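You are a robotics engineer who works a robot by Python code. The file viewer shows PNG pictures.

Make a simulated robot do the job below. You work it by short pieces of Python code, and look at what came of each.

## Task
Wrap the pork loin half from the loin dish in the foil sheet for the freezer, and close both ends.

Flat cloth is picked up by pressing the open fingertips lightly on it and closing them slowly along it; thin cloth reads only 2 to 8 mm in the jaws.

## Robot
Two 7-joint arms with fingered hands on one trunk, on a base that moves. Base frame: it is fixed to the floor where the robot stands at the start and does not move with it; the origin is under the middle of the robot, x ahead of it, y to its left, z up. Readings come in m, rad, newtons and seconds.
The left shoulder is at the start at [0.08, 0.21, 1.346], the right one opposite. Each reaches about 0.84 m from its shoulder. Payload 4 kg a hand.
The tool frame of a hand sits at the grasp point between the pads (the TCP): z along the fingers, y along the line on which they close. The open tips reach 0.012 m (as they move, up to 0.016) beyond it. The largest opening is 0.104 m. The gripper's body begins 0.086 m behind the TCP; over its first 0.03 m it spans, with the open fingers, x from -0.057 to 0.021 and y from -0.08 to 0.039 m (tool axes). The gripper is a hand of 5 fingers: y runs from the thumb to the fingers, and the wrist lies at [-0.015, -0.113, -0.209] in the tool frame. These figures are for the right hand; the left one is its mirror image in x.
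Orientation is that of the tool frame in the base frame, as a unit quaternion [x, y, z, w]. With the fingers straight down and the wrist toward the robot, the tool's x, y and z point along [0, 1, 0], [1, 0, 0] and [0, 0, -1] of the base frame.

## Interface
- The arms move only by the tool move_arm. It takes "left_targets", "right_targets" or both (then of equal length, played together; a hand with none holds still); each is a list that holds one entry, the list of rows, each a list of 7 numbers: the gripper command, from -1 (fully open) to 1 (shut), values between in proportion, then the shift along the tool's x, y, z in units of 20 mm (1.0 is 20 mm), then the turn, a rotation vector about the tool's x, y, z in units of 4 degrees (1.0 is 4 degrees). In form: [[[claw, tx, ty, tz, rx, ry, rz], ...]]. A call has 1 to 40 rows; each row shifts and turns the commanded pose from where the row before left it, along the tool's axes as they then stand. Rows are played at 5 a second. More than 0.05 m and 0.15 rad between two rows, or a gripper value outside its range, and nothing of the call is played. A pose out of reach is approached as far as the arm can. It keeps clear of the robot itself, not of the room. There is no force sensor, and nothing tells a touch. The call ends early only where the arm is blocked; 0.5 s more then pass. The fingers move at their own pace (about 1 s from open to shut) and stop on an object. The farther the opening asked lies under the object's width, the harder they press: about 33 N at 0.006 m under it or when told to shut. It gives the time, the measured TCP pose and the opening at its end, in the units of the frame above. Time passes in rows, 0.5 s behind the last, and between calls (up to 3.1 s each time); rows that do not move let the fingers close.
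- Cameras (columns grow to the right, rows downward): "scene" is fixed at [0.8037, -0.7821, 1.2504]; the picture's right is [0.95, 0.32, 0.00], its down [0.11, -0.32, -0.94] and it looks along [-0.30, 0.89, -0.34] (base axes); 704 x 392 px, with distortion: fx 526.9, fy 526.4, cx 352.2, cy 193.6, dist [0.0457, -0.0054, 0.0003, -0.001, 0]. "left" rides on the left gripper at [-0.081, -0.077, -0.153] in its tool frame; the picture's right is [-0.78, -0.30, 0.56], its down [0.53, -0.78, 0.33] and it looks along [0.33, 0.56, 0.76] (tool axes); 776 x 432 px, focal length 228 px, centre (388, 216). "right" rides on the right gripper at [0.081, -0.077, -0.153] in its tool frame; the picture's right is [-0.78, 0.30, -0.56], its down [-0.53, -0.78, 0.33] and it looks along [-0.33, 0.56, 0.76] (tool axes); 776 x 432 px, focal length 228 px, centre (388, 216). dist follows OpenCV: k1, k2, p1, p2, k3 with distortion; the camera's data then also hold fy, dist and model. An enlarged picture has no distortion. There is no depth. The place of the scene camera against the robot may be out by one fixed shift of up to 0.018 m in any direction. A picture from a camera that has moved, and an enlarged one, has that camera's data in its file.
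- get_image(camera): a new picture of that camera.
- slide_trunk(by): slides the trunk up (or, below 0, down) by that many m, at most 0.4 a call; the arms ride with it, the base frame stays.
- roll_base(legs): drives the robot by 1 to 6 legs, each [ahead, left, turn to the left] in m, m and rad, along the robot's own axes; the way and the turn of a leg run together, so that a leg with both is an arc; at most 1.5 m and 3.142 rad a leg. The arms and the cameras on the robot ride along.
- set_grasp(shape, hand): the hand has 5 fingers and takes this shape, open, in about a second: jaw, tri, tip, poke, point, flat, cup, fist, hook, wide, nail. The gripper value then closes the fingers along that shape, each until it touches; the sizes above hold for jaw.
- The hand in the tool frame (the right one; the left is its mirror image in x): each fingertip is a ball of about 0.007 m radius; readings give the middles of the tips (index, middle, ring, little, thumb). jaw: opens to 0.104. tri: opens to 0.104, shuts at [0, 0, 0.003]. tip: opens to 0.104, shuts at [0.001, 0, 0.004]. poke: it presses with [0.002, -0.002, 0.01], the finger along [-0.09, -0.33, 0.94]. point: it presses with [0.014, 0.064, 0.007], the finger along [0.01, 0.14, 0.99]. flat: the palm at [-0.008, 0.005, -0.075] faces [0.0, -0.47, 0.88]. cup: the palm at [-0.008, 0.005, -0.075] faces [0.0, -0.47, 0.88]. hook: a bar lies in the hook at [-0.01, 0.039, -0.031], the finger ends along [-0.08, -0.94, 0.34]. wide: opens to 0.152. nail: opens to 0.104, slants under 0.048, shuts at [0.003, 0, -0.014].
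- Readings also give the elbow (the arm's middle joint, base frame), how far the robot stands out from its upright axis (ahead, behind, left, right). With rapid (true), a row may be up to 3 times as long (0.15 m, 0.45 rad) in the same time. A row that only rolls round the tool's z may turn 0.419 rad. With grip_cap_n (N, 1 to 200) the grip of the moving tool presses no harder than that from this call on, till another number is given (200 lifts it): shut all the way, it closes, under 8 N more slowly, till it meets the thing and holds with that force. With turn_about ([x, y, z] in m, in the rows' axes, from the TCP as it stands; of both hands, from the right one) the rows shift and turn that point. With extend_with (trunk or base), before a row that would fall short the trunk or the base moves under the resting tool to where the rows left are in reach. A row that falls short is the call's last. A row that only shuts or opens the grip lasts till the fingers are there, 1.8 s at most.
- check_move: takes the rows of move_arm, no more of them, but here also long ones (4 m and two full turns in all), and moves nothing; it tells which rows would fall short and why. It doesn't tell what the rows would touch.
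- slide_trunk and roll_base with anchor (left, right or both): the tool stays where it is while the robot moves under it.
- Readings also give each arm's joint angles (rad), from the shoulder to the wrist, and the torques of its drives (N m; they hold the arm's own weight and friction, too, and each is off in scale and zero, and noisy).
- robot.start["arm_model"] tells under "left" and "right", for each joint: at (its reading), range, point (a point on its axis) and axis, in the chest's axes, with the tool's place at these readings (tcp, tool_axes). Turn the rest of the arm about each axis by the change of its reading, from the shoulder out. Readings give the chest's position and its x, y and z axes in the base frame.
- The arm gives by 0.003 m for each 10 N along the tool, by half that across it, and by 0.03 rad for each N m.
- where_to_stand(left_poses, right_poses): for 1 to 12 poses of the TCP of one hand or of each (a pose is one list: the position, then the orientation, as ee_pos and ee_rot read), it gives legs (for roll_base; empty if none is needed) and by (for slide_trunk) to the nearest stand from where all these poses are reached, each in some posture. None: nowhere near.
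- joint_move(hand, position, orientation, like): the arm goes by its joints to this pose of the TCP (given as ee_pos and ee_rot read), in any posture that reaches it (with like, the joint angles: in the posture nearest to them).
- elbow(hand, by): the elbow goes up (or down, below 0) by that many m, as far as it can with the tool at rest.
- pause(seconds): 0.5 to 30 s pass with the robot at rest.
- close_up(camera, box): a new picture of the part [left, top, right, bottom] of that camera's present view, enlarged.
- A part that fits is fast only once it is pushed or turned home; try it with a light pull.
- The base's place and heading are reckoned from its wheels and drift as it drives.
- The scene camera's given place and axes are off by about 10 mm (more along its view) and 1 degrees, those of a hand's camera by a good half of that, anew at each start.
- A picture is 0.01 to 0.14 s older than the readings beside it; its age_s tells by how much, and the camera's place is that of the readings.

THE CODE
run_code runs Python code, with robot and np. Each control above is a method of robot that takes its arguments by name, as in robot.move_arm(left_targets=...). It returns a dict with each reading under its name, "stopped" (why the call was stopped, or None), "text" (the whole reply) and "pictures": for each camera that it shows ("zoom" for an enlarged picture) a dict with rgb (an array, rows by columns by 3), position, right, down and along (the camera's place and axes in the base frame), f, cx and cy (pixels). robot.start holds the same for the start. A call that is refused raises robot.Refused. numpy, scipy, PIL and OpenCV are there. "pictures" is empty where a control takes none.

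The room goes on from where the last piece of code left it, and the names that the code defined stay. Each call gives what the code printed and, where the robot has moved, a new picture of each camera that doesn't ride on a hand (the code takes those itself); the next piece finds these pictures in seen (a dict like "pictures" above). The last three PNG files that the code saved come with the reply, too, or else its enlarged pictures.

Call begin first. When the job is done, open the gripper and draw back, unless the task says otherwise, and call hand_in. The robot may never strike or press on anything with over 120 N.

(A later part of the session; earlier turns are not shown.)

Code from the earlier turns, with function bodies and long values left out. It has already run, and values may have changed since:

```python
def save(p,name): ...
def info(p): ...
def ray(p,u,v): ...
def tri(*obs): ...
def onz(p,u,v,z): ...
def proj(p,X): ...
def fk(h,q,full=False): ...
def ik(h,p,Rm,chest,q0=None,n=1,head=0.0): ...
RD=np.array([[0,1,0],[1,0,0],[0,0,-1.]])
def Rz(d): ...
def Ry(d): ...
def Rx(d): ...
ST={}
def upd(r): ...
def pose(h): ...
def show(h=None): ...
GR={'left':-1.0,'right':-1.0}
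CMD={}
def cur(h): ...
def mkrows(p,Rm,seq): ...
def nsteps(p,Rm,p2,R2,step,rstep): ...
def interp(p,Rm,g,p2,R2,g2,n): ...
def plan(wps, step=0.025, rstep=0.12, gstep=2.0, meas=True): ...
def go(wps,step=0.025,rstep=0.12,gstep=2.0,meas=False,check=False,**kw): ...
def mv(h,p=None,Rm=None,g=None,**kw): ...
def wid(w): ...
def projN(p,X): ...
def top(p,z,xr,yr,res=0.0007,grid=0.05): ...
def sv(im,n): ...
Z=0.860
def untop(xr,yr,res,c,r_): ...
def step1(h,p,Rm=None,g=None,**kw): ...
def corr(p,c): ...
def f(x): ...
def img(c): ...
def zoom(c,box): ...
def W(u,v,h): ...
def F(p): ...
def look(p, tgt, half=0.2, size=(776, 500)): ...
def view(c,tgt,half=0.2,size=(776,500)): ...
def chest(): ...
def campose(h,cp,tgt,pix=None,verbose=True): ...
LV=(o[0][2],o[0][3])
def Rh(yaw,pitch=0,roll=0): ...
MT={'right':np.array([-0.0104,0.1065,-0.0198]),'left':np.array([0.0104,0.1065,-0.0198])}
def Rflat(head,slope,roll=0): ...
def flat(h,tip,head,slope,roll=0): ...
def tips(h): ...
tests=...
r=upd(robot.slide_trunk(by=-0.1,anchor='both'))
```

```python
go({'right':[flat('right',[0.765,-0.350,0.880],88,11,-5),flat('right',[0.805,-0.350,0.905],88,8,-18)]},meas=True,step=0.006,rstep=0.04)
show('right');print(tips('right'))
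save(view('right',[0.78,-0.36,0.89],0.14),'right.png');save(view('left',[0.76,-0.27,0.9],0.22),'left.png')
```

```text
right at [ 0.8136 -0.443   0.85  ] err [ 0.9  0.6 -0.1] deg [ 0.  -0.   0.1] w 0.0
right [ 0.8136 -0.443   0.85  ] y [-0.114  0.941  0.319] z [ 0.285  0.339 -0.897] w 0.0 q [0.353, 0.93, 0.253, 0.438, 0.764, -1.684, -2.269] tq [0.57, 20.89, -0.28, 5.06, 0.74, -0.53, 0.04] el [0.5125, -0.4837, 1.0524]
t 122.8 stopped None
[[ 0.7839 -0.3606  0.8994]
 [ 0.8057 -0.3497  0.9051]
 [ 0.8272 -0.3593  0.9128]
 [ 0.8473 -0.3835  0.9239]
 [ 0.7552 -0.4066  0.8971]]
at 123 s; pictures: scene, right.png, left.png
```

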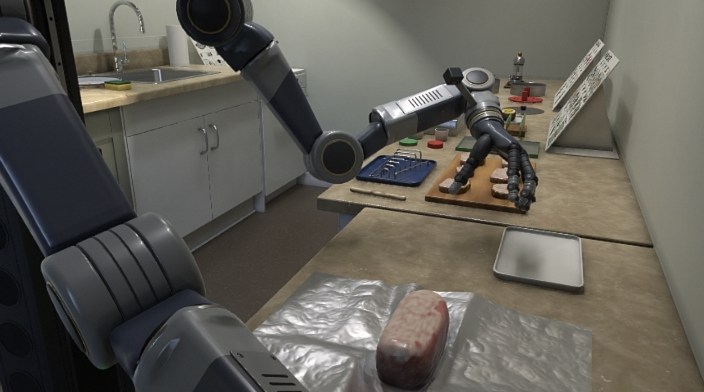

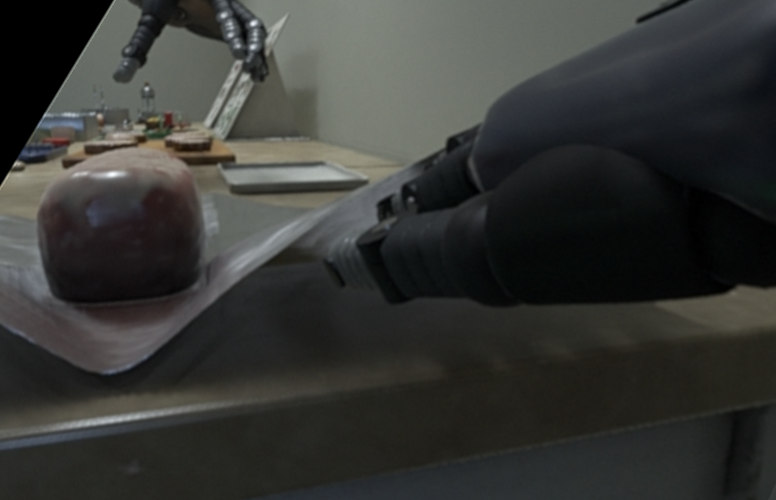

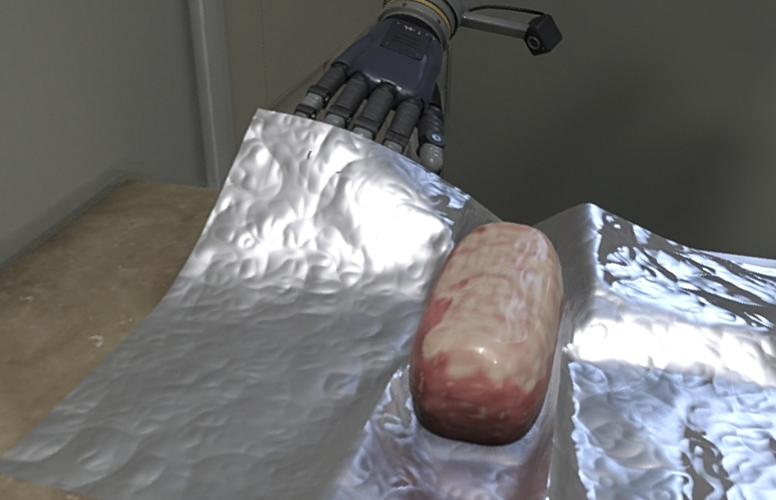

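```python
go({'right':[flat('right',[0.812,-0.345,0.895],88,7,-22),flat('right',[0.812,-0.29,0.893],88,6,-22)]},meas=True,step=0.007,rstep=0.04)
a=view('left',[0.76,-0.25,0.9],0.22)
go({'right':[flat('right',[0.812,-0.235,0.895],88,4,-22)]},step=0.007,rstep=0.04)
show('right');print(tips('right'))
save(view('right',[0.76,-0.33,0.89],0.14),'right.png');sv(np.vstack([a['rgb'],view('left',[0.76,-0.25,0.9],0.22)['rgb']]),'left.png')
```

```text
right at [ 0.8248 -0.3805  0.8349] err [ 0.4  1.2 -0.9] deg [-0.   0.1 -0.6] w 0.0
right at [ 0.8238 -0.3249  0.834 ] err [-0.7 -0.2 -0.6] deg [-0.4  0.1 -0.5] w 0.0
right [ 0.8238 -0.3249  0.834 ] y [-0.135  0.92   0.367] z [ 0.347  0.391 -0.852] w 0.0 q [0.103, 0.777, 0.312, 0.609, 0.869, -1.531, -2.22] tq [0.36, 20.25, -0.36, 4.79, 0.89, -0.28, -0.03] el [0.4924, -0.4236, 1.0221]
t 128.0 stopped None
[[ 0.7908 -0.2454  0.8861]
 [ 0.8121 -0.235   0.8939]
 [ 0.833  -0.2452  0.9026]
 [ 0.8523 -0.2702  0.9135]
 [ 0.7623 -0.2912  0.8791]]
at 128 s; pictures: scene, right.png, left.png
```

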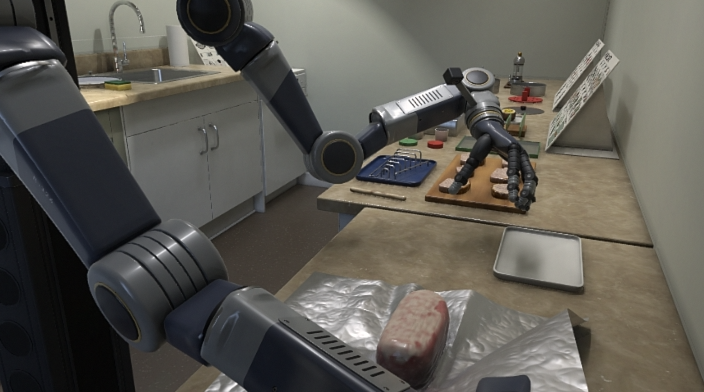

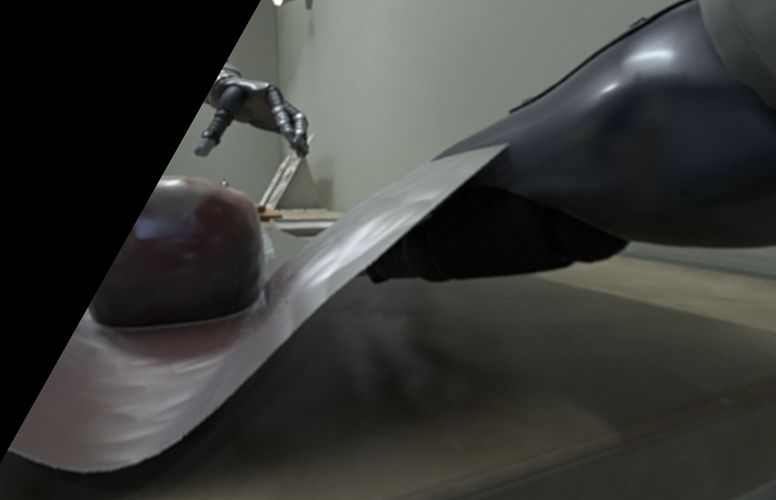

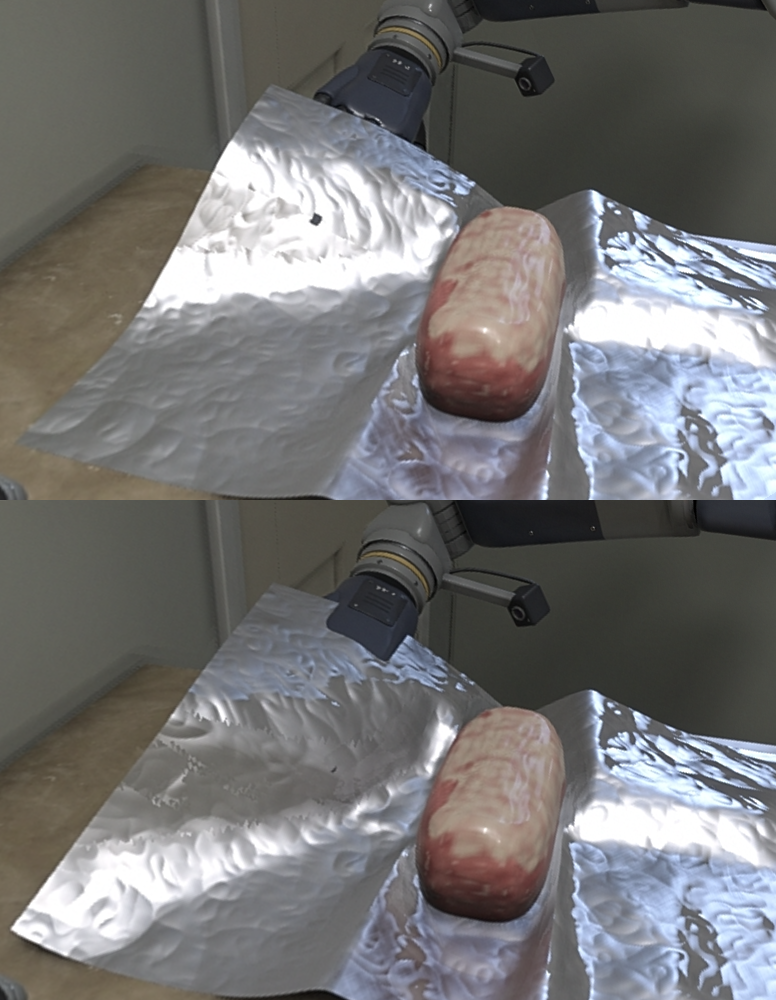

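```python
go({'right':[flat('right',[0.805,-0.22,0.915],88,3,-32),flat('right',[0.790,-0.21,0.94],87,2,-46)]},meas=True,step=0.007,rstep=0.05)
show('right');print(tips('right'))
save(img('right'),'right.png');save(view('left',[0.74,-0.22,0.92],0.22),'left.png')
```

```text
right at [ 0.8267 -0.2971  0.8913] err [-0.   1.5  2.7] deg [ 0.2 -0.5  0.2] w 0.0
right [ 0.8267 -0.2971  0.8913] y [-0.296  0.908  0.296] z [ 0.661  0.418 -0.623] w 0.0 q [-0.021, 0.571, 0.372, 1.011, 1.052, -1.484, -2.435] tq [0.5, 17.57, -0.8, 5.09, 0.93, 0.0, 0.05] el [0.4442, -0.3975, 0.9861]
t 130.7 stopped None
[[ 0.7733 -0.2195  0.9265]
 [ 0.7892 -0.209   0.9428]
 [ 0.8048 -0.2192  0.9591]
 [ 0.8184 -0.2443  0.9766]
 [ 0.7513 -0.2653  0.9074]]
at 131 s; pictures: scene, right.png, left.png
```

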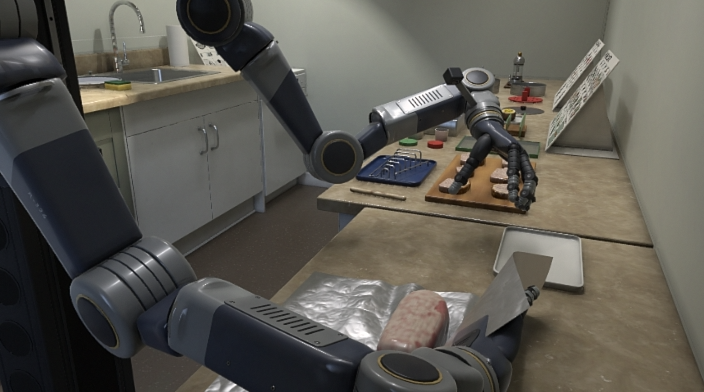

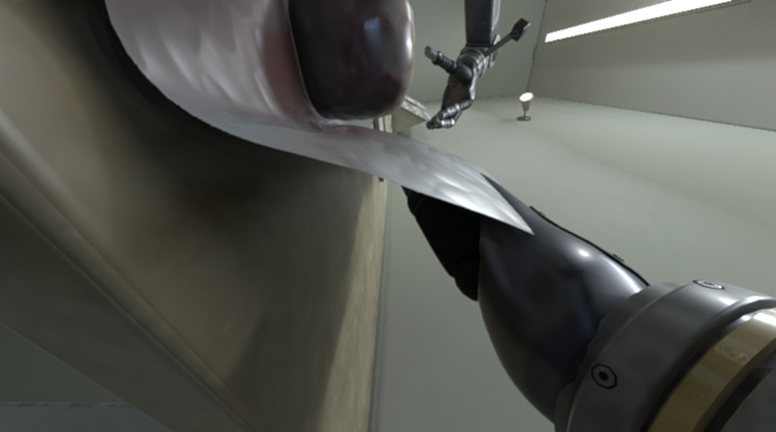

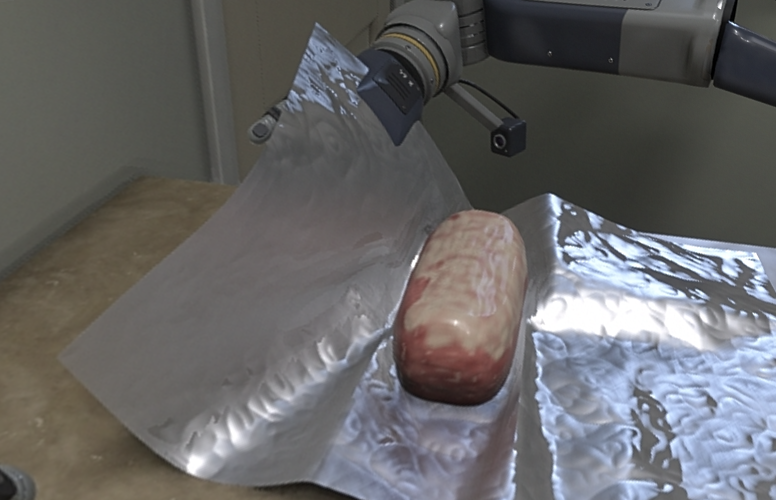

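```python
VL=view('left',[0.74,-0.22,0.92],0.22);zs=zoom('scene',[380,220,620,392]);save(zs,'zs.png')
S=img('scene')
print(tri((VL,59,357),(S,553,257)))
mv('left',[0.80,0.10,1.0],None,meas=True)
VL2=view('left',[0.78,-0.15,0.9],0.2);save(VL2,'left.png')
```

```text
(array([ 0.8457, -0.0725,  0.9402]), [0.0012, 0.0012])
left at [0.8004 0.0997 1.0003] err [ 0.4 -0.3  0.3] deg [0. 0. 0.] w 0.1009
at 133 s; pictures: scene, zs.png, left.png
```

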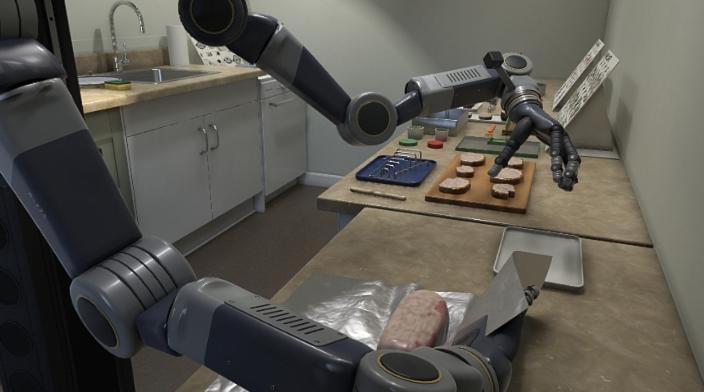

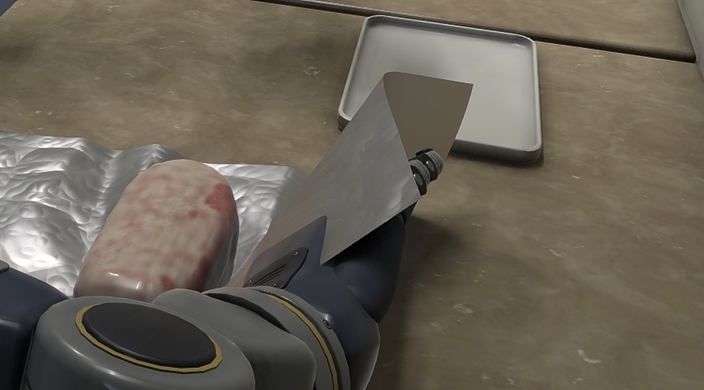

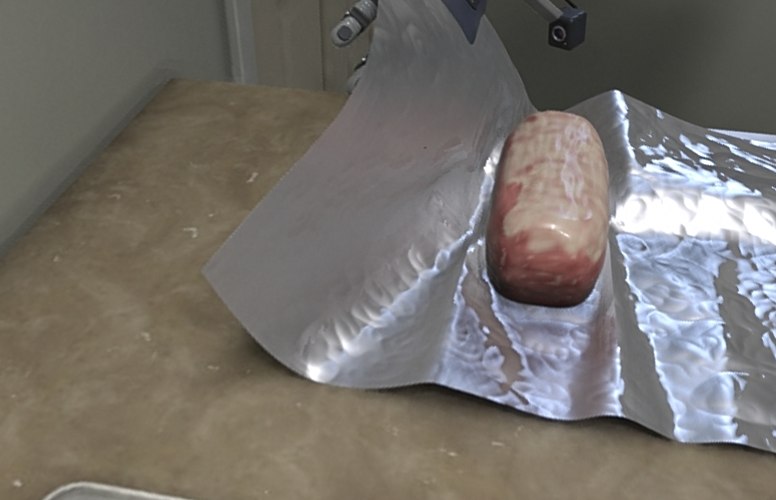

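```python
r=upd(robot.set_grasp(shape='flat',hand='left'));GR['left']=-1
wl=[flat('left',[0.875,-0.03,0.95],-80,18,15),flat('left',[0.875,-0.06,0.905],-84,15,18),flat('left',[0.872,-0.125,0.898],-85,13,20)]
q=ST['left_joint angles']
for p,Rm in wl:
    e,q=ik('left',p,Rm,chest(),q);print(round(e,4),q.round(2))
go({'left':[(*w,) for w in wl]},meas=True,check=True)
```

```text
0.0 [ 0.34  1.1   0.12  0.42  0.73 -1.58 -2.  ]
0.0023 [ 0.32  1.18  0.15  0.05  0.77 -1.4  -2.26]
0.0 [ 0.2   1.07  0.17  0.22  0.8  -1.38 -2.22]
every row is in reach
left fingertips at the last pose, as now bent (base frame): [[0.852, -0.113, 0.89], [0.874, -0.123, 0.896], [0.894, -0.113, 0.903], [0.912, -0.087, 0.915], [0.815, -0.068, 0.89]]
at 133 s; pictures: scene
```

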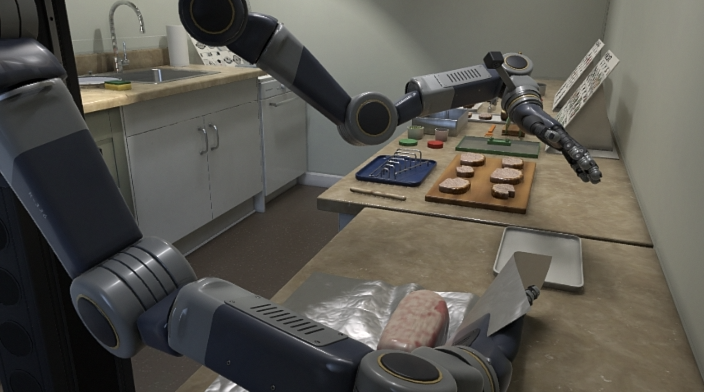

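```python
go({'left':[flat('left',[0.868,-0.03,0.95],-78,18,15),flat('left',[0.868,-0.06,0.905],-82,15,15)]},meas=True,step=0.015)
go({'left':[flat('left',[0.866,-0.118,0.897],-84,13,18)]},step=0.007)
show();print(tips('left'))
a=view('left',[0.80,-0.12,0.9],0.14)
go({'left':[flat('left',[0.83,-0.12,0.905],-85,12,22),flat('left',[0.805,-0.122,0.925],-85,10,28)]},step=0.007)
print(tips('left'))
sv(np.vstack([a['rgb'],view('left',[0.77,-0.12,0.91],0.14)['rgb']]),'left.png');save(zoom('scene',[380,200,660,392]),'zs.png')
```

```text
left at [0.8622 0.0395 0.8617] err [0.7 0.  0.3] deg [-0.1 -0.2  0.1] w 0.0
left at [ 0.8665 -0.0204  0.8503] err [-0.2 -0.7 -0.1] deg [0.1 0.  0.3] w 0.0
left [ 0.8665 -0.0204  0.8503] y [-0.039 -0.971  0.235] z [ 0.3   -0.236 -0.924] w 0.0 q [0.216, 0.991, 0.131, 0.375, 0.833, -1.436, -2.121] tq [0.12, 21.39, 0.66, 4.58, 1.7, -0.22, 0.06] el [0.5339, 0.0584, 1.0667]
right [ 0.8263 -0.2987  0.8902] y [-0.296  0.908  0.296] z [ 0.661  0.418 -0.623] w 0.0 q [-0.021, 0.571, 0.372, 1.014, 1.052, -1.485, -2.433] tq [0.25, 16.76, -0.81, 5.29, 0.94, 0.0, 0.07] el [0.4442, -0.3975, 0.9861]
t 139.8 stopped None
[[ 0.8439 -0.1082  0.893 ]
 [ 0.8659 -0.1184  0.8972]
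 [ 0.8867 -0.1088  0.9048]
 [ 0.9063 -0.0805  0.9117]
 [ 0.8121 -0.066   0.8949]]
left at [ 0.8209 -0.026   0.8775] err [ 1.7 -0.2  1.3] deg [-0.3 -0.2  0.1] w 0.0
[[ 0.7859 -0.1104  0.9186]
 [ 0.8062 -0.1215  0.927 ]
 [ 0.8258 -0.1127  0.938 ]
 [ 0.8434 -0.0858  0.9498]
 [ 0.7569 -0.0666  0.9132]]
at 143 s; pictures: scene, left.png, zs.png
```

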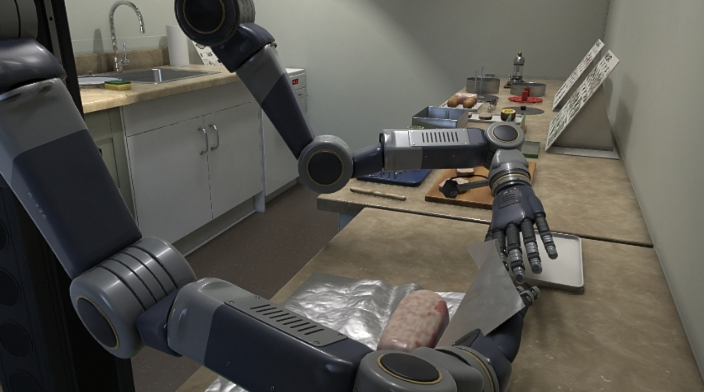

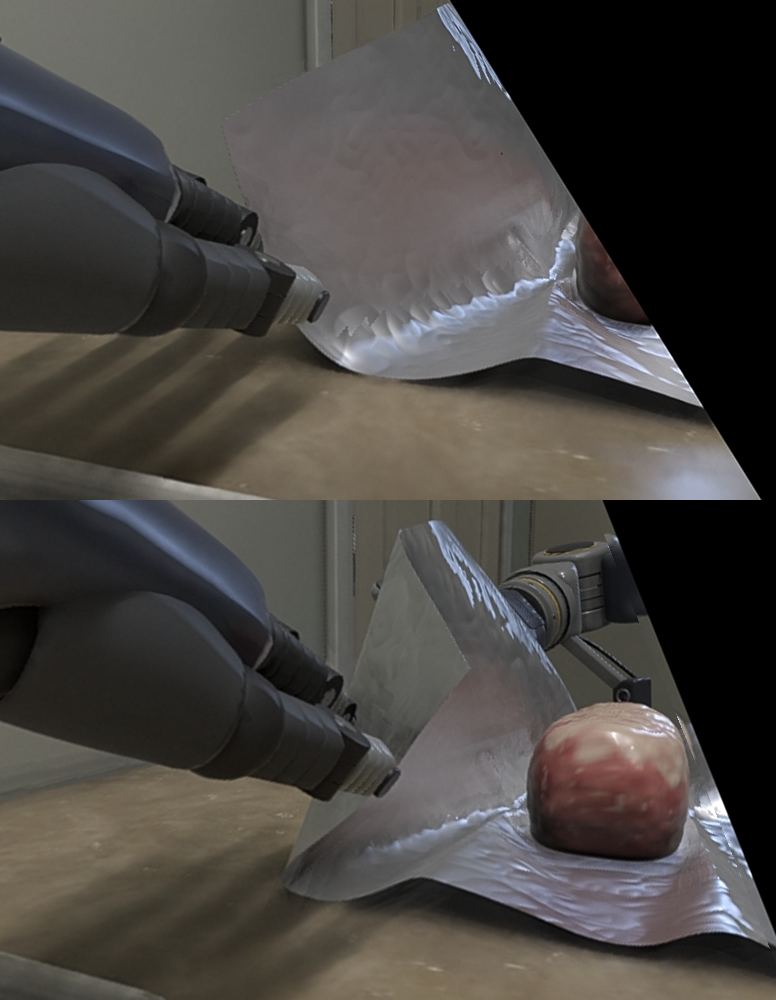

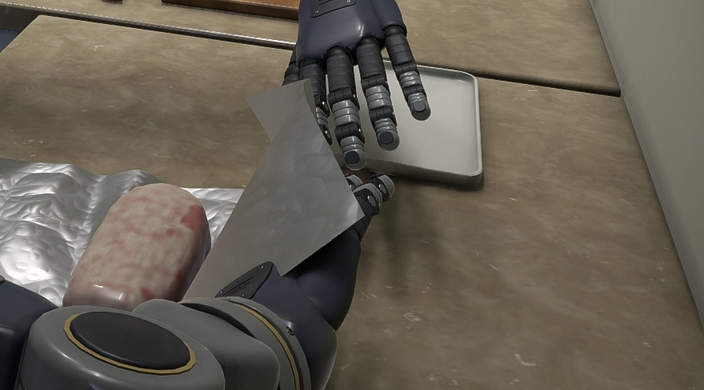

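```python
V1=view('left',[0.77,-0.12,0.91],0.14)
go({'left':[flat('left',[0.85,-0.115,0.92],-84,14,15),flat('left',[0.85,-0.05,0.93],-75,25,0)]},step=0.012,meas=True)
V2=view('left',[0.77,-0.12,0.91],0.14)
sv(np.vstack([V1['rgb'],V2['rgb']]),'left.png');save(zoom('scene',[380,200,660,392]),'zs.png');print(V1['position'],V2['position'])
```

```text
left at [0.8124 0.0513 0.9057] err [-0.3  2.3  1. ] deg [ 0.4  0.1 -0.1] w 0.0
[0.6938 0.0909 0.9436] [0.711  0.1108 1.0491]
at 145 s; pictures: scene, left.png, zs.png
```

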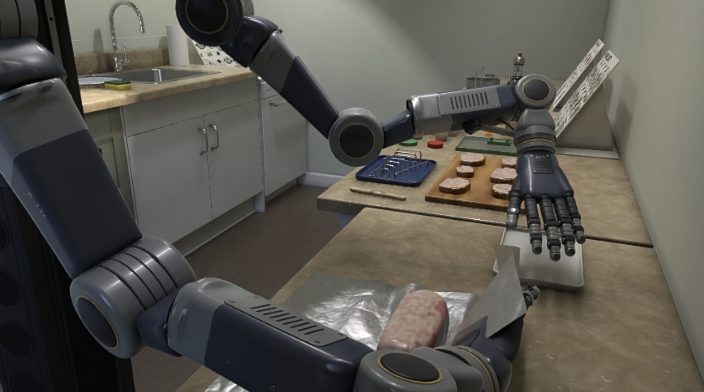

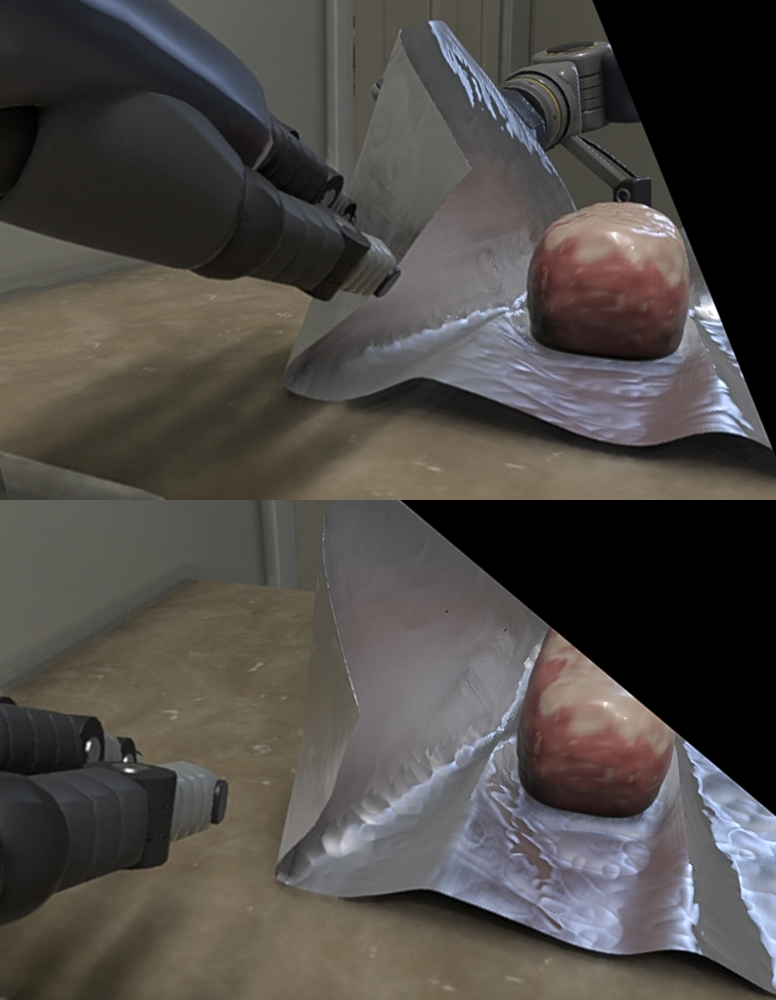

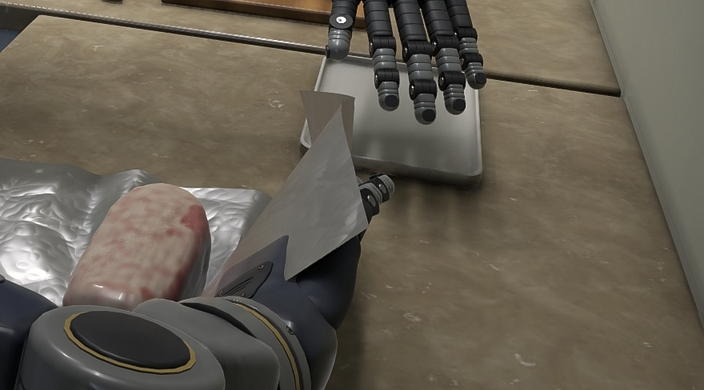

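```python
print('valley',tri((V1,283,382),(V2,276,378)))
print('ridge',tri((V1,422,378),(V2,428,390)))
print('bottom',tri((V1,640,445),(V2,610,453)))
print('near ridge',tri((V1,722,432),(V2,692,450)))
zs=zoom('scene',[380,200,660,392])
print('corner',tri((V2,360,214),(zs,301,91)))
print('loin bottom left end',tri((V1,612,359),(V2,588,315)))
```

```text
valley (array([ 0.805 , -0.0977,  0.8629]), [0.003, 0.003])
ridge (array([ 0.7477, -0.0888,  0.8752]), [0.0002, 0.0002])
bottom (array([ 0.685 , -0.0842,  0.8656]), [0.0009, 0.0009])
near ridge (array([ 0.6632, -0.084 ,  0.8728]), [0.0014, 0.0014])
corner (array([ 0.767 , -0.0759,  0.9474]), [0.0, 0.0])
loin bottom left end (array([ 0.6933, -0.166 ,  0.8634]), [0.0015, 0.0015])
at 145 s; pictures: 242_zoom.png
```

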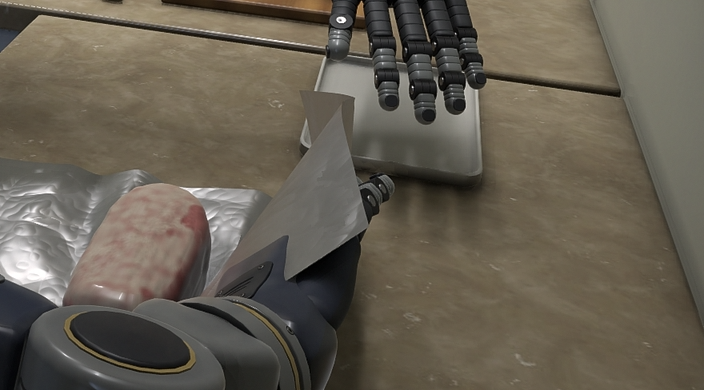

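```python
go({'right':[flat('right',[0.815,-0.24,0.935],86,4,-40),flat('right',[0.83,-0.33,0.935],84,10,-25),flat('right',[0.82,-0.44,0.94],75,20,-5)]},meas=True,step=0.015)
mv('right',[0.72,-0.56,0.96],Rh(45,0,25))
r=upd(robot.set_grasp(shape='jaw',hand='right'));GR['right']=-1
mv('left',[0.76,0.08,0.99],LV[1],meas=True)
r=upd(robot.set_grasp(shape='jaw',hand='left'));GR['left']=-1
show()
VR=view('right',[0.72,-0.26,0.93],0.22);save(VR,'right.png')
VL=view('left',[0.72,-0.22,0.93],0.22);save(VL,'left.png')
zs=zoom('scene',[300,180,640,392]);save(zs,'zs.png')
```

```text
right at [ 0.7891 -0.5391  0.904 ] err [ 0.1 -0.8 -1. ] deg [0.  0.2 0.1] w 0.0
right at [ 0.7206 -0.5598  0.9578] err [ 0.6  0.2 -2.2] deg [-0.1  0.3  0. ] w 0.0
left at [0.7588 0.081  0.9885] err [-1.2  1.  -1.5] deg [ 0.1 -0.   0.1] w 0.0
left [0.759  0.0812 0.9885] y [ 0.87  -0.472  0.141] z [-0.213 -0.618 -0.757] w 0.0985 q [0.368, 0.838, 0.405, 1.031, 0.768, -1.944, -0.663] tq [0.18, 19.85, -0.69, 3.88, 1.56, 0.05, -0.03] el [0.4925, 0.0772, 1.0308]
right [ 0.7205 -0.5599  0.9579] y [ 0.706  0.708 -0.003] z [-0.303  0.299 -0.905] w 0.1039 q [0.599, 0.927, 0.075, 0.897, 0.726, -2.019, -1.016] tq [0.25, 20.62, -0.15, 4.76, 0.62, -0.05, -0.1] el [0.4881, -0.535, 1.0505]
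t 156.0 stopped None
at 156 s; pictures: scene, right.png, left.png, zs.png
```

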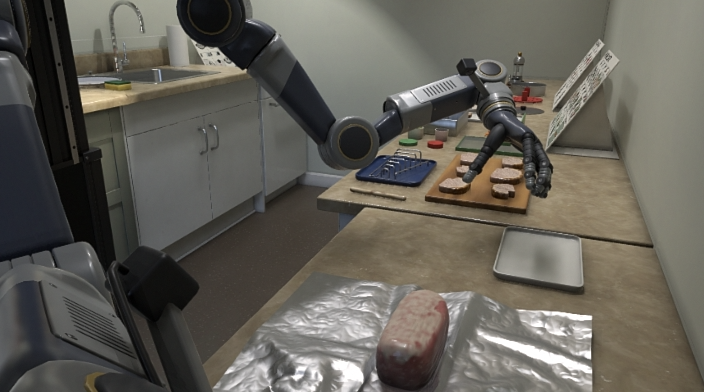

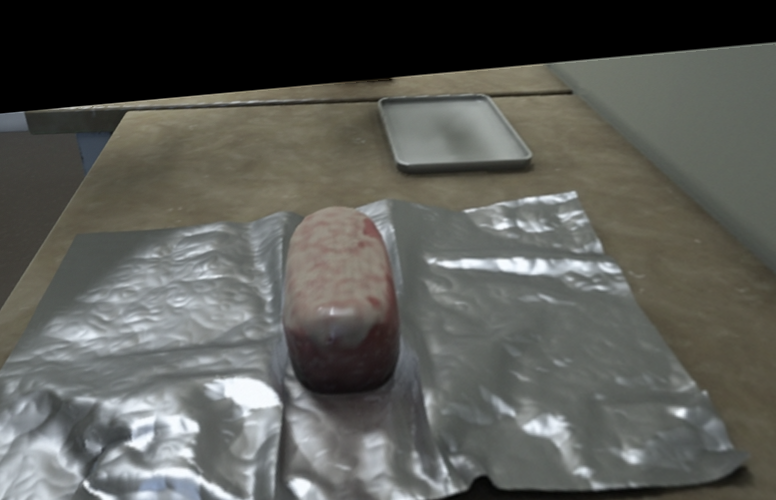

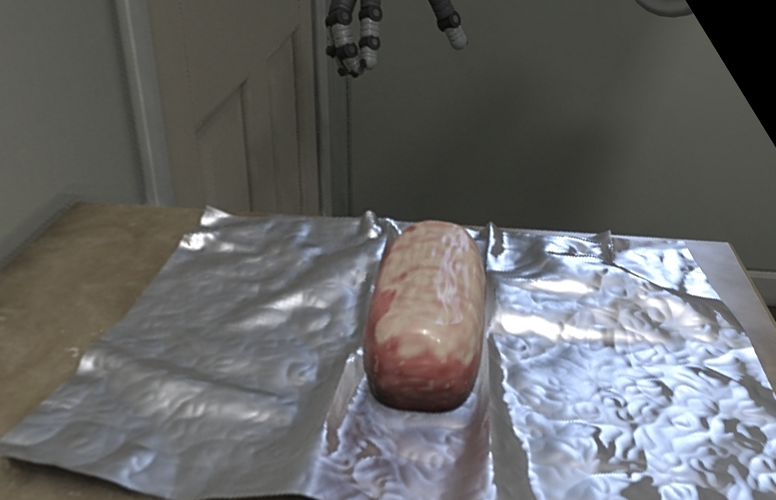

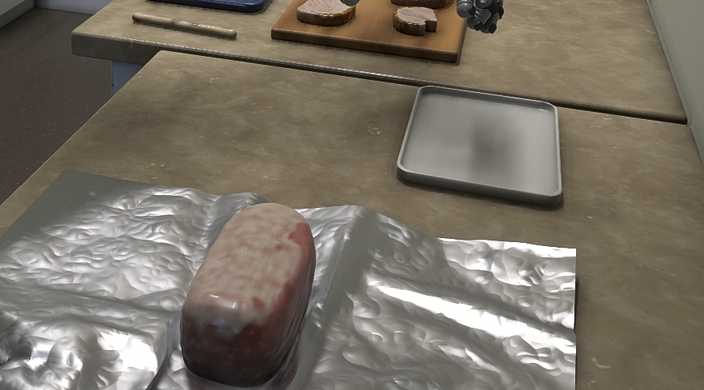

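```python
VRa=view('right',[0.70,-0.33,0.87],0.25);VLa=view('left',[0.72,-0.16,0.87],0.27)
mv('left',[0.80,0.06,1.08],Rh(-30,0,-15),meas=True)
VLb=view('left',[0.72,-0.2,0.87],0.27)
save(VRa,'right.png');save(VLa,'left.png');save(VLb,'a.png')
```

```text
left at [0.7997 0.0606 1.0799] err [-0.3  0.6 -0.1] deg [-0.3  0.2  0.1] w 0.1016
at 158 s; pictures: scene, right.png, left.png, a.png
```

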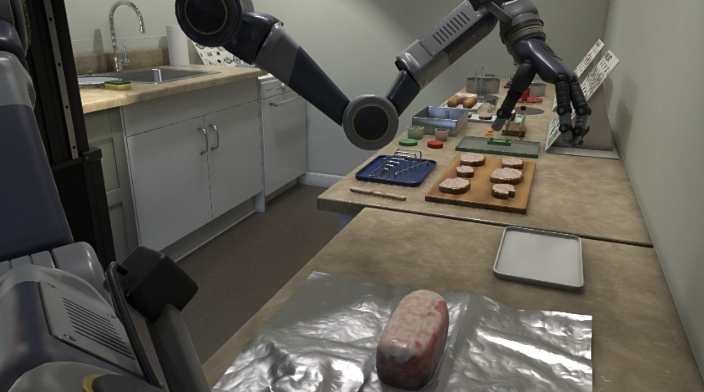

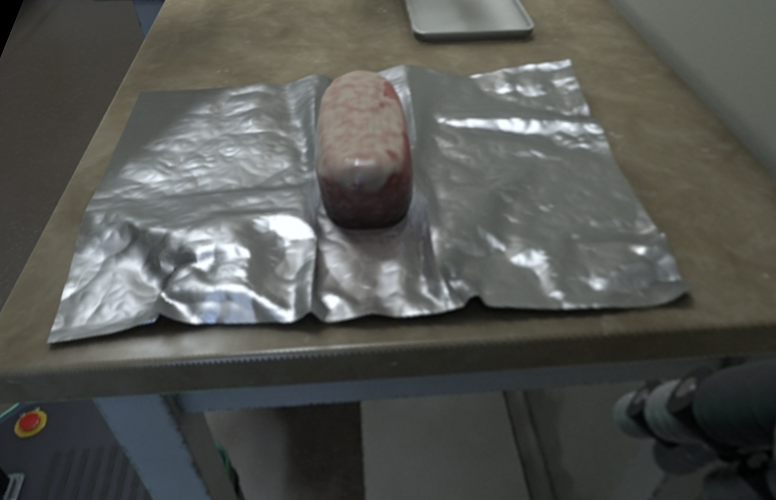

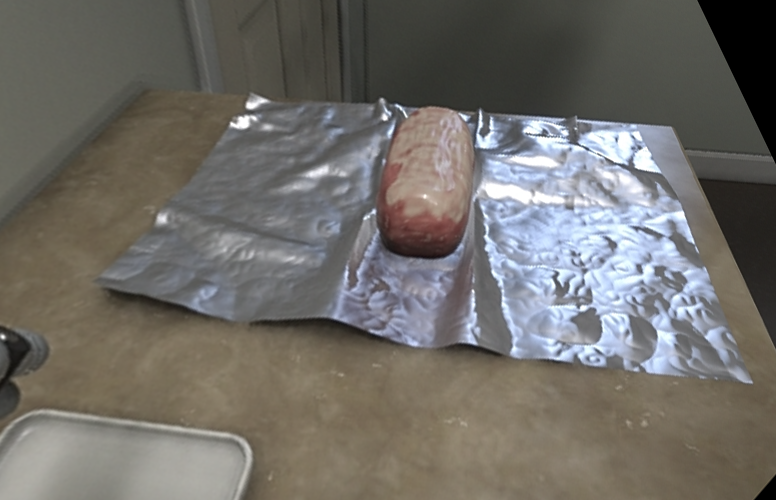

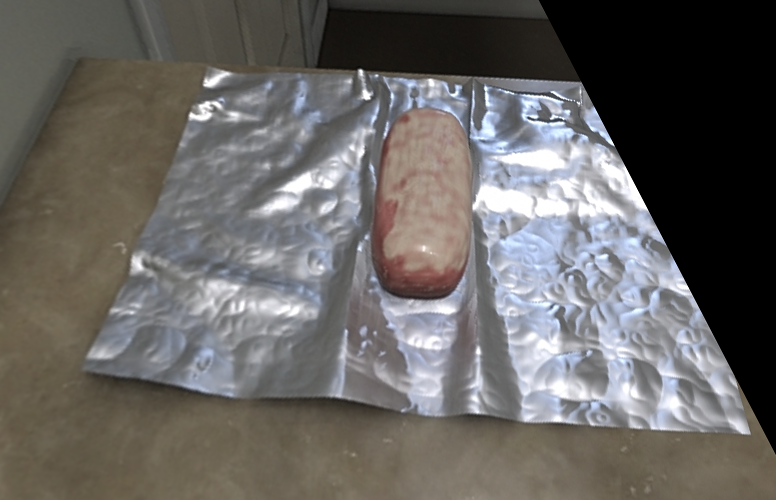

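```python
print('FL',tri((VRa,570,60),(VLa,96,281),(VLb,82,367)))
print('FR',tri((VRa,689,290),(VLa,249,94),(VLb,205,67)))
print('NR',tri((VRa,49,342),(VLa,637,125)))
print('NL',tri((VRa,138,93),(VLa,752,382),(VLb,749,434)))
print('r ridge far',tri((VRa,476,296),(VLa,382,98),(VLb,361,69)))
print('r ridge near',tri((VRa,310,312),(VLa,480,108),(VLb,474,77)))
print('r ridge near2',tri((VRa,162,314),(VLa,576,116),(VLb,581,82)))
print('l ridge far',tri((VRa,407,66),(VLa,330,318),(VLb,338,396)))
print('l valley',tri((VLa,245,322),(VLb,240,397)))
print('loin',onz(VRa,365,228,Z+.006),onz(VLa,420,258,Z+.006))
save(view('left',[0.85,-0.1,0.87],0.09),'left.png')
```

```text
FL (array([ 0.9015, -0.1016,  0.8797]), [0.0011, 0.0018, 0.001])
FR (array([ 0.8808, -0.3862,  0.8697]), [0.0044, 0.0025, 0.0029])
NR (array([ 0.5032, -0.3755,  0.8631]), [0.0022, 0.0022])
NL (array([ 0.4997, -0.078 ,  0.8598]), [0.0028, 0.0013, 0.0015])
r ridge far (array([ 0.747 , -0.3815,  0.8755]), [0.0019, 0.002, 0.0015])
r ridge near (array([ 0.6512, -0.3787,  0.8716]), [0.0026, 0.0028, 0.0012])
r ridge near2 (array([ 0.564 , -0.3707,  0.8732]), [0.001, 0.0023, 0.0028])
l ridge far (array([ 0.7477, -0.0878,  0.8768]), [0.0012, 0.0013, 0.0014])
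l valley (array([ 0.8082, -0.0966,  0.8548]), [0.0021, 0.0021])
loin [ 0.6878 -0.3019  0.866 ] [ 0.6975 -0.1584  0.866 ]
at 158 s; pictures: left.png
```

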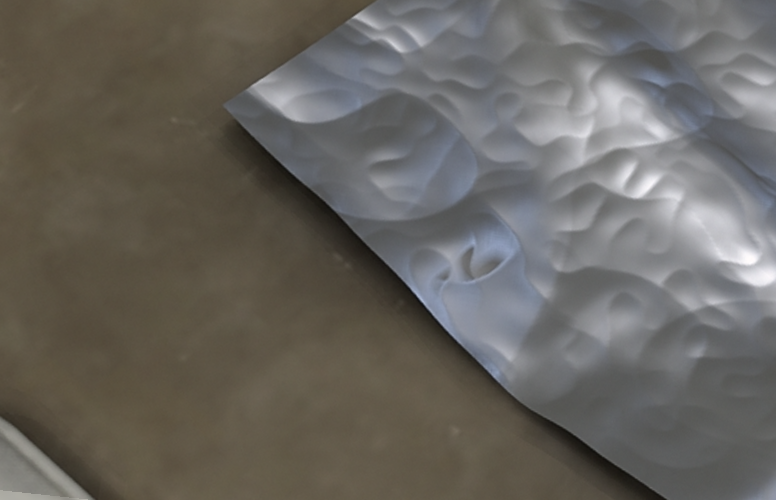

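```python
mv('left',[0.76,0.08,0.99],LV[1],meas=True)
RK=Rh(55,0,10)
mv('right',[0.56,-0.36,0.97],RK,meas=True)
r=upd(robot.set_grasp(shape='poke',hand='right'));GR['right']=-1
print(ST['right_fingertips'])
for p in [(0.555,-0.224,0.872),(0.49,-0.221,0.872)]:
    print(ik('right',p,RK,chest(),ST['right_joint angles']))
mv('right',[0.555,-0.224,0.93],RK,meas=True)
mv('right',[0.555,-0.224,0.882],RK,meas=True,step=0.01)
show('right');print(tips('right'))
t0=np.array(ST['right_joint torques'])
for z in np.arange(0.877,0.860,-0.0015):
    step1('right',[0.555,-0.224,z])
    if t0[3]-ST['right_joint torques'][3]>1.6: break
print(tips('right'));zz=z
save(view('left',[0.66,-0.22,0.88],0.27),'left.png')
```

```text
left at [0.7611 0.0798 0.9886] err [ 1.1 -0.2 -1.4] deg [-0.1 -0.2  0.3] w 0.1016
right at [ 0.5609 -0.3573  0.9714] err [0.9 2.7 1.4] deg [ 0.3 -0.1 -0.5] w 0.1038
[[0.0019, 0.0031, 0.0034], [-0.009, -0.0046, -0.0454], [-0.0247, -0.007, -0.0509], [-0.0397, -0.0089, -0.0576], [0.0098, 0.0011, -0.04]]
(np.float64(6.382952542127591e-06), array([ 0.5493, -0.0442, -0.7838,  1.9776,  0.5   , -1.5335, -0.5852]))
(np.float64(1.1216591073645358e-05), array([ 0.4552, -0.3483, -0.6484,  2.1553,  0.3624, -1.5273, -0.7252]))
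right at [ 0.5549 -0.2244  0.9282] err [-0.1 -0.4 -1.8] deg [-0.4  0.2  0.2] w 0.0
right at [ 0.5554 -0.2259  0.8821] err [ 0.4 -1.9  0.1] deg [-0.2 -0.1  0.2] w 0.0
right [ 0.5554 -0.2259  0.8821] y [ 0.571  0.821 -0.001] z [-0.141  0.096 -0.985] w 0.0 q [0.51, -0.023, -0.757, 2.007, 0.508, -1.562, -0.557] tq [0.5, 3.07, -0.57, 5.16, 0.37, 0.89, -0.11] el [0.2713, -0.4091, 0.9464]
t 167.5 stopped None
[[ 0.5544 -0.2245  0.8787]
 [ 0.567  -0.2392  0.9269]
 [ 0.5802 -0.2513  0.9331]
 [ 0.5895 -0.2606  0.9366]
 [ 0.5546 -0.2286  0.9235]]
[ 0.555 -0.224  0.877] [ 0.5566 -0.2261  0.8752] [ 1.6 -2.1 -1.8] [0.72, 2.89, -0.59, 5.08, 0.53, 0.92, -0.13] 0.0 None
[ 0.555  -0.224   0.8755] [ 0.5542 -0.2244  0.8758] [-0.8 -0.4  0.3] [-0.32, 4.16, -0.99, 5.07, 0.44, 0.91, -0.02] 0.0 None
[ 0.555 -0.224  0.874] [ 0.5551 -0.226   0.8742] [ 0.1 -2.   0.2] [-0.2, 2.83, -1.03, 5.09, 0.4, 0.9, -0.09] 0.0 None
[ 0.555  -0.224   0.8725] [ 0.5563 -0.2244  0.8713] [ 1.3 -0.4 -1.2] [0.06, 2.88, -0.7, 5.29, 0.43, 0.86, -0.12] 0.0 None
[ 0.555 -0.224  0.871] [ 0.5557 -0.2263  0.8704] [ 0.7 -2.3 -0.6] [0.48, 3.14, -0.72, 5.13, 0.43, 0.85, -0.1] 0.0 None
[ 0.555  -0.224   0.8695] [ 0.5555 -0.2255  0.8706] [ 0.5 -1.5  1.1] [-0.01, 1.99, -0.65, 4.15, 0.3, 0.53, -0.15] 0.0 None
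[ 0.555 -0.224  0.868] [ 0.556  -0.2251  0.8703] [ 1.  -1.1  2.3] [0.03, 1.91, -0.9, 3.51, 0.07, 0.21, -0.11] 0.0 None
[[ 0.5538 -0.225   0.8674]
 [ 0.5673 -0.2386  0.9151]
 [ 0.5804 -0.2508  0.9213]
 [ 0.5897 -0.2602  0.9248]
 [ 0.5551 -0.2279  0.9117]]
at 171 s; pictures: scene, left.png
```

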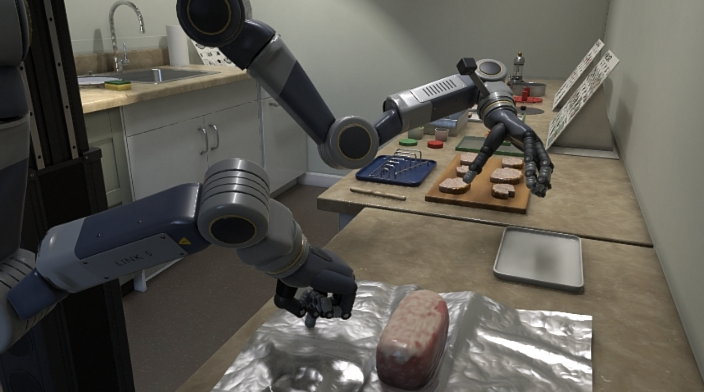

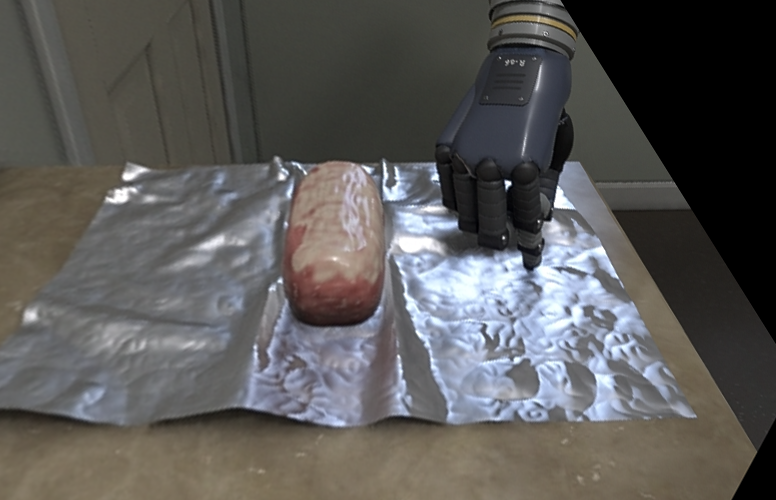

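```python
mv('right',[0.525,-0.2225,zz],step=0.004)
show('right');print(tips('right'))
save(view('left',[0.66,-0.22,0.88],0.27),'left.png')
```

```text
right at [ 0.5293 -0.2238  0.8702] err [ 4.3 -1.3  2.2] deg [-0.2 -0.4 -0.4] w 0.0
right [ 0.5293 -0.2238  0.8702] y [0.58  0.815 0.001] z [-0.134  0.097 -0.986] w 0.0 q [0.559, -0.204, -0.752, 2.068, 0.415, -1.538, -0.677] tq [-0.65, -0.31, -1.62, 2.87, 0.19, -0.36, -0.07] el [0.2253, -0.3787, 0.9564]
t 173.2 stopped None
[[ 0.5274 -0.2212  0.8669]
 [ 0.5405 -0.2372  0.9151]
 [ 0.5535 -0.2494  0.9214]
 [ 0.5627 -0.2588  0.925 ]
 [ 0.5282 -0.2264  0.9116]]
at 173 s; pictures: scene, left.png
```

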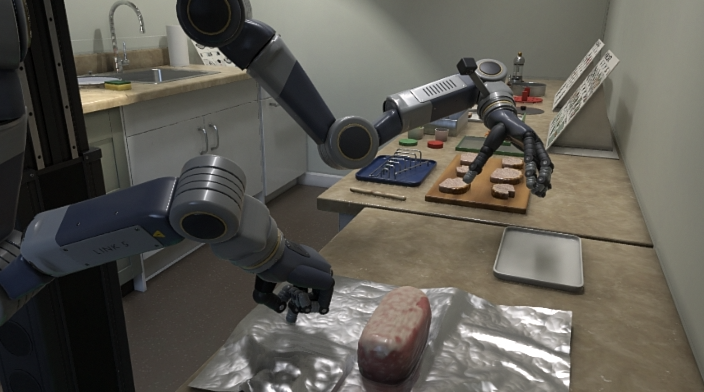

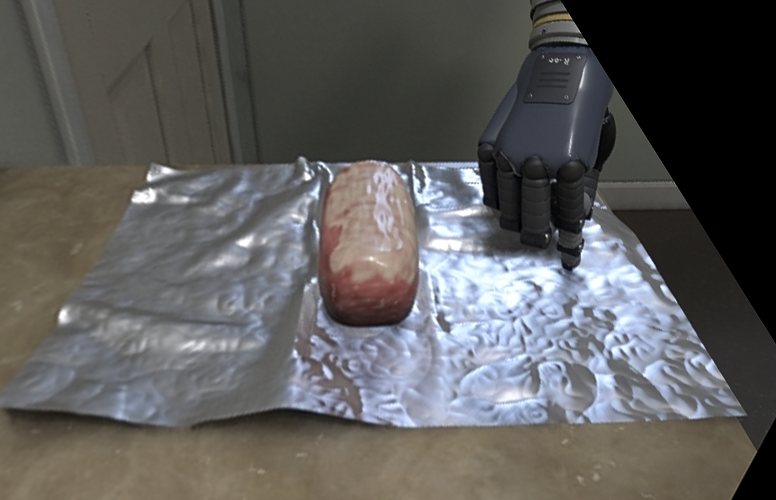

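```python
mv('right',[0.487,-0.2215,zz],step=0.004)
print(tips('right')[0])
mv('right',[0.491,-0.2215,0.885],step=0.005)
mv('right',[0.51,-0.27,0.95],step=0.02)
go({'right':[([0.58,-0.45,1.0],None),([0.66,-0.55,0.97],Rh(45,0,22))]},meas=True)
r=upd(robot.set_grasp(shape='flat',hand='right'));GR['right']=-1
VLa=view('left',[0.64,-0.2,0.87],0.29);VRa=view('right',[0.64,-0.3,0.87],0.27)
save(VLa,'left.png');save(VRa,'right.png')
```

```text
right at [ 0.491  -0.2232  0.8708] err [ 4.  -1.7  2.8] deg [-0.  -0.6 -0.4] w 0.0
[ 0.4904 -0.2197  0.8682]
right at [ 0.4921 -0.2245  0.8834] err [ 1.1 -3.  -1.6] deg [-0.1 -0.2 -0.3] w 0.0
right at [ 0.5101 -0.2718  0.9496] err [ 0.1 -1.8 -0.4] deg [-0.1 -0.2 -0.3] w 0.0
right at [ 0.6626 -0.5492  0.968 ] err [ 2.6  0.8 -2. ] deg [ 0.2 -0.   0.3] w 0.0
at 183 s; pictures: scene, left.png, right.png
```

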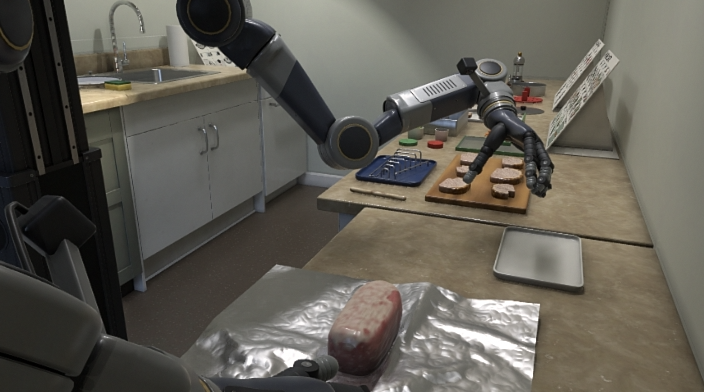

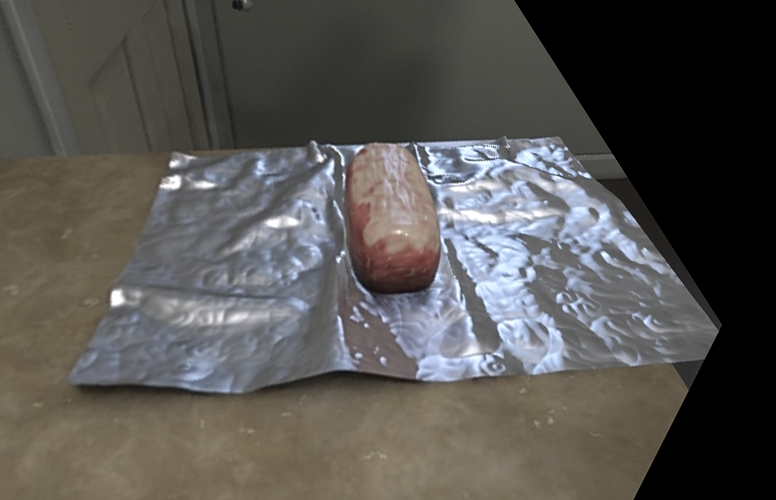

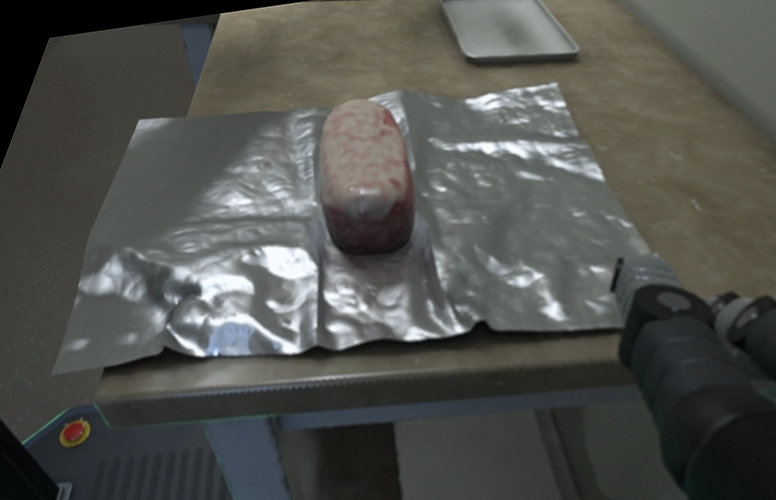

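```python
S=img('scene')
print('FL',tri((VRa,557,83),(VLa,68,377),(S,540,304)))
print('FR',onz(VLa,173,151,0.87))
print('NR',tri((VRa,53,374),(VLa,558,137)))
print('NL',tri((VRa,138,119),(S,275,265)))
print('r ridge far',tri((VRa,482,321),(VLa,313,142)))
print('l ridge far',tri((VRa,401,90),(VLa,335,371)))
print('l valley',onz(VLa,236,393,Z+.001))
print('loin',onz(VRa,372,254,Z+.006),onz(VLa,398,294,Z+.006))
mv('left',[0.70,-0.13,1.08],Rh(-10),meas=True)
L=img('left');sv(np.hstack([top(L,Z,(0.42,0.90),(-0.42,-0.04),0.0008),top(L,0.89,(0.42,0.90),(-0.42,-0.04),0.0008)]),'a.png')
```

```text
FL (array([ 0.8361, -0.0943,  0.8795]), [0.0015, 0.0005, 0.0018])
FR [ 0.8225 -0.3815  0.87  ]
NR (array([ 0.4398, -0.3738,  0.865 ]), [0.0032, 0.0032])
NL (array([ 0.4334, -0.083 ,  0.8659]), [0.0009, 0.0009])
r ridge far (array([ 0.6883, -0.3747,  0.8736]), [0.0014, 0.0014])
l ridge far (array([ 0.6853, -0.0802,  0.8773]), [0.0014, 0.0014])
l valley [ 0.7455 -0.0858  0.861 ]
loin [ 0.6289 -0.2982  0.866 ] [ 0.6391 -0.1545  0.866 ]
left at [ 0.6981 -0.1317  1.0789] err [-1.9 -1.7 -1.1] deg [ 0.3 -0.  -0.2] w 0.1016
at 186 s; pictures: scene, a.png
```

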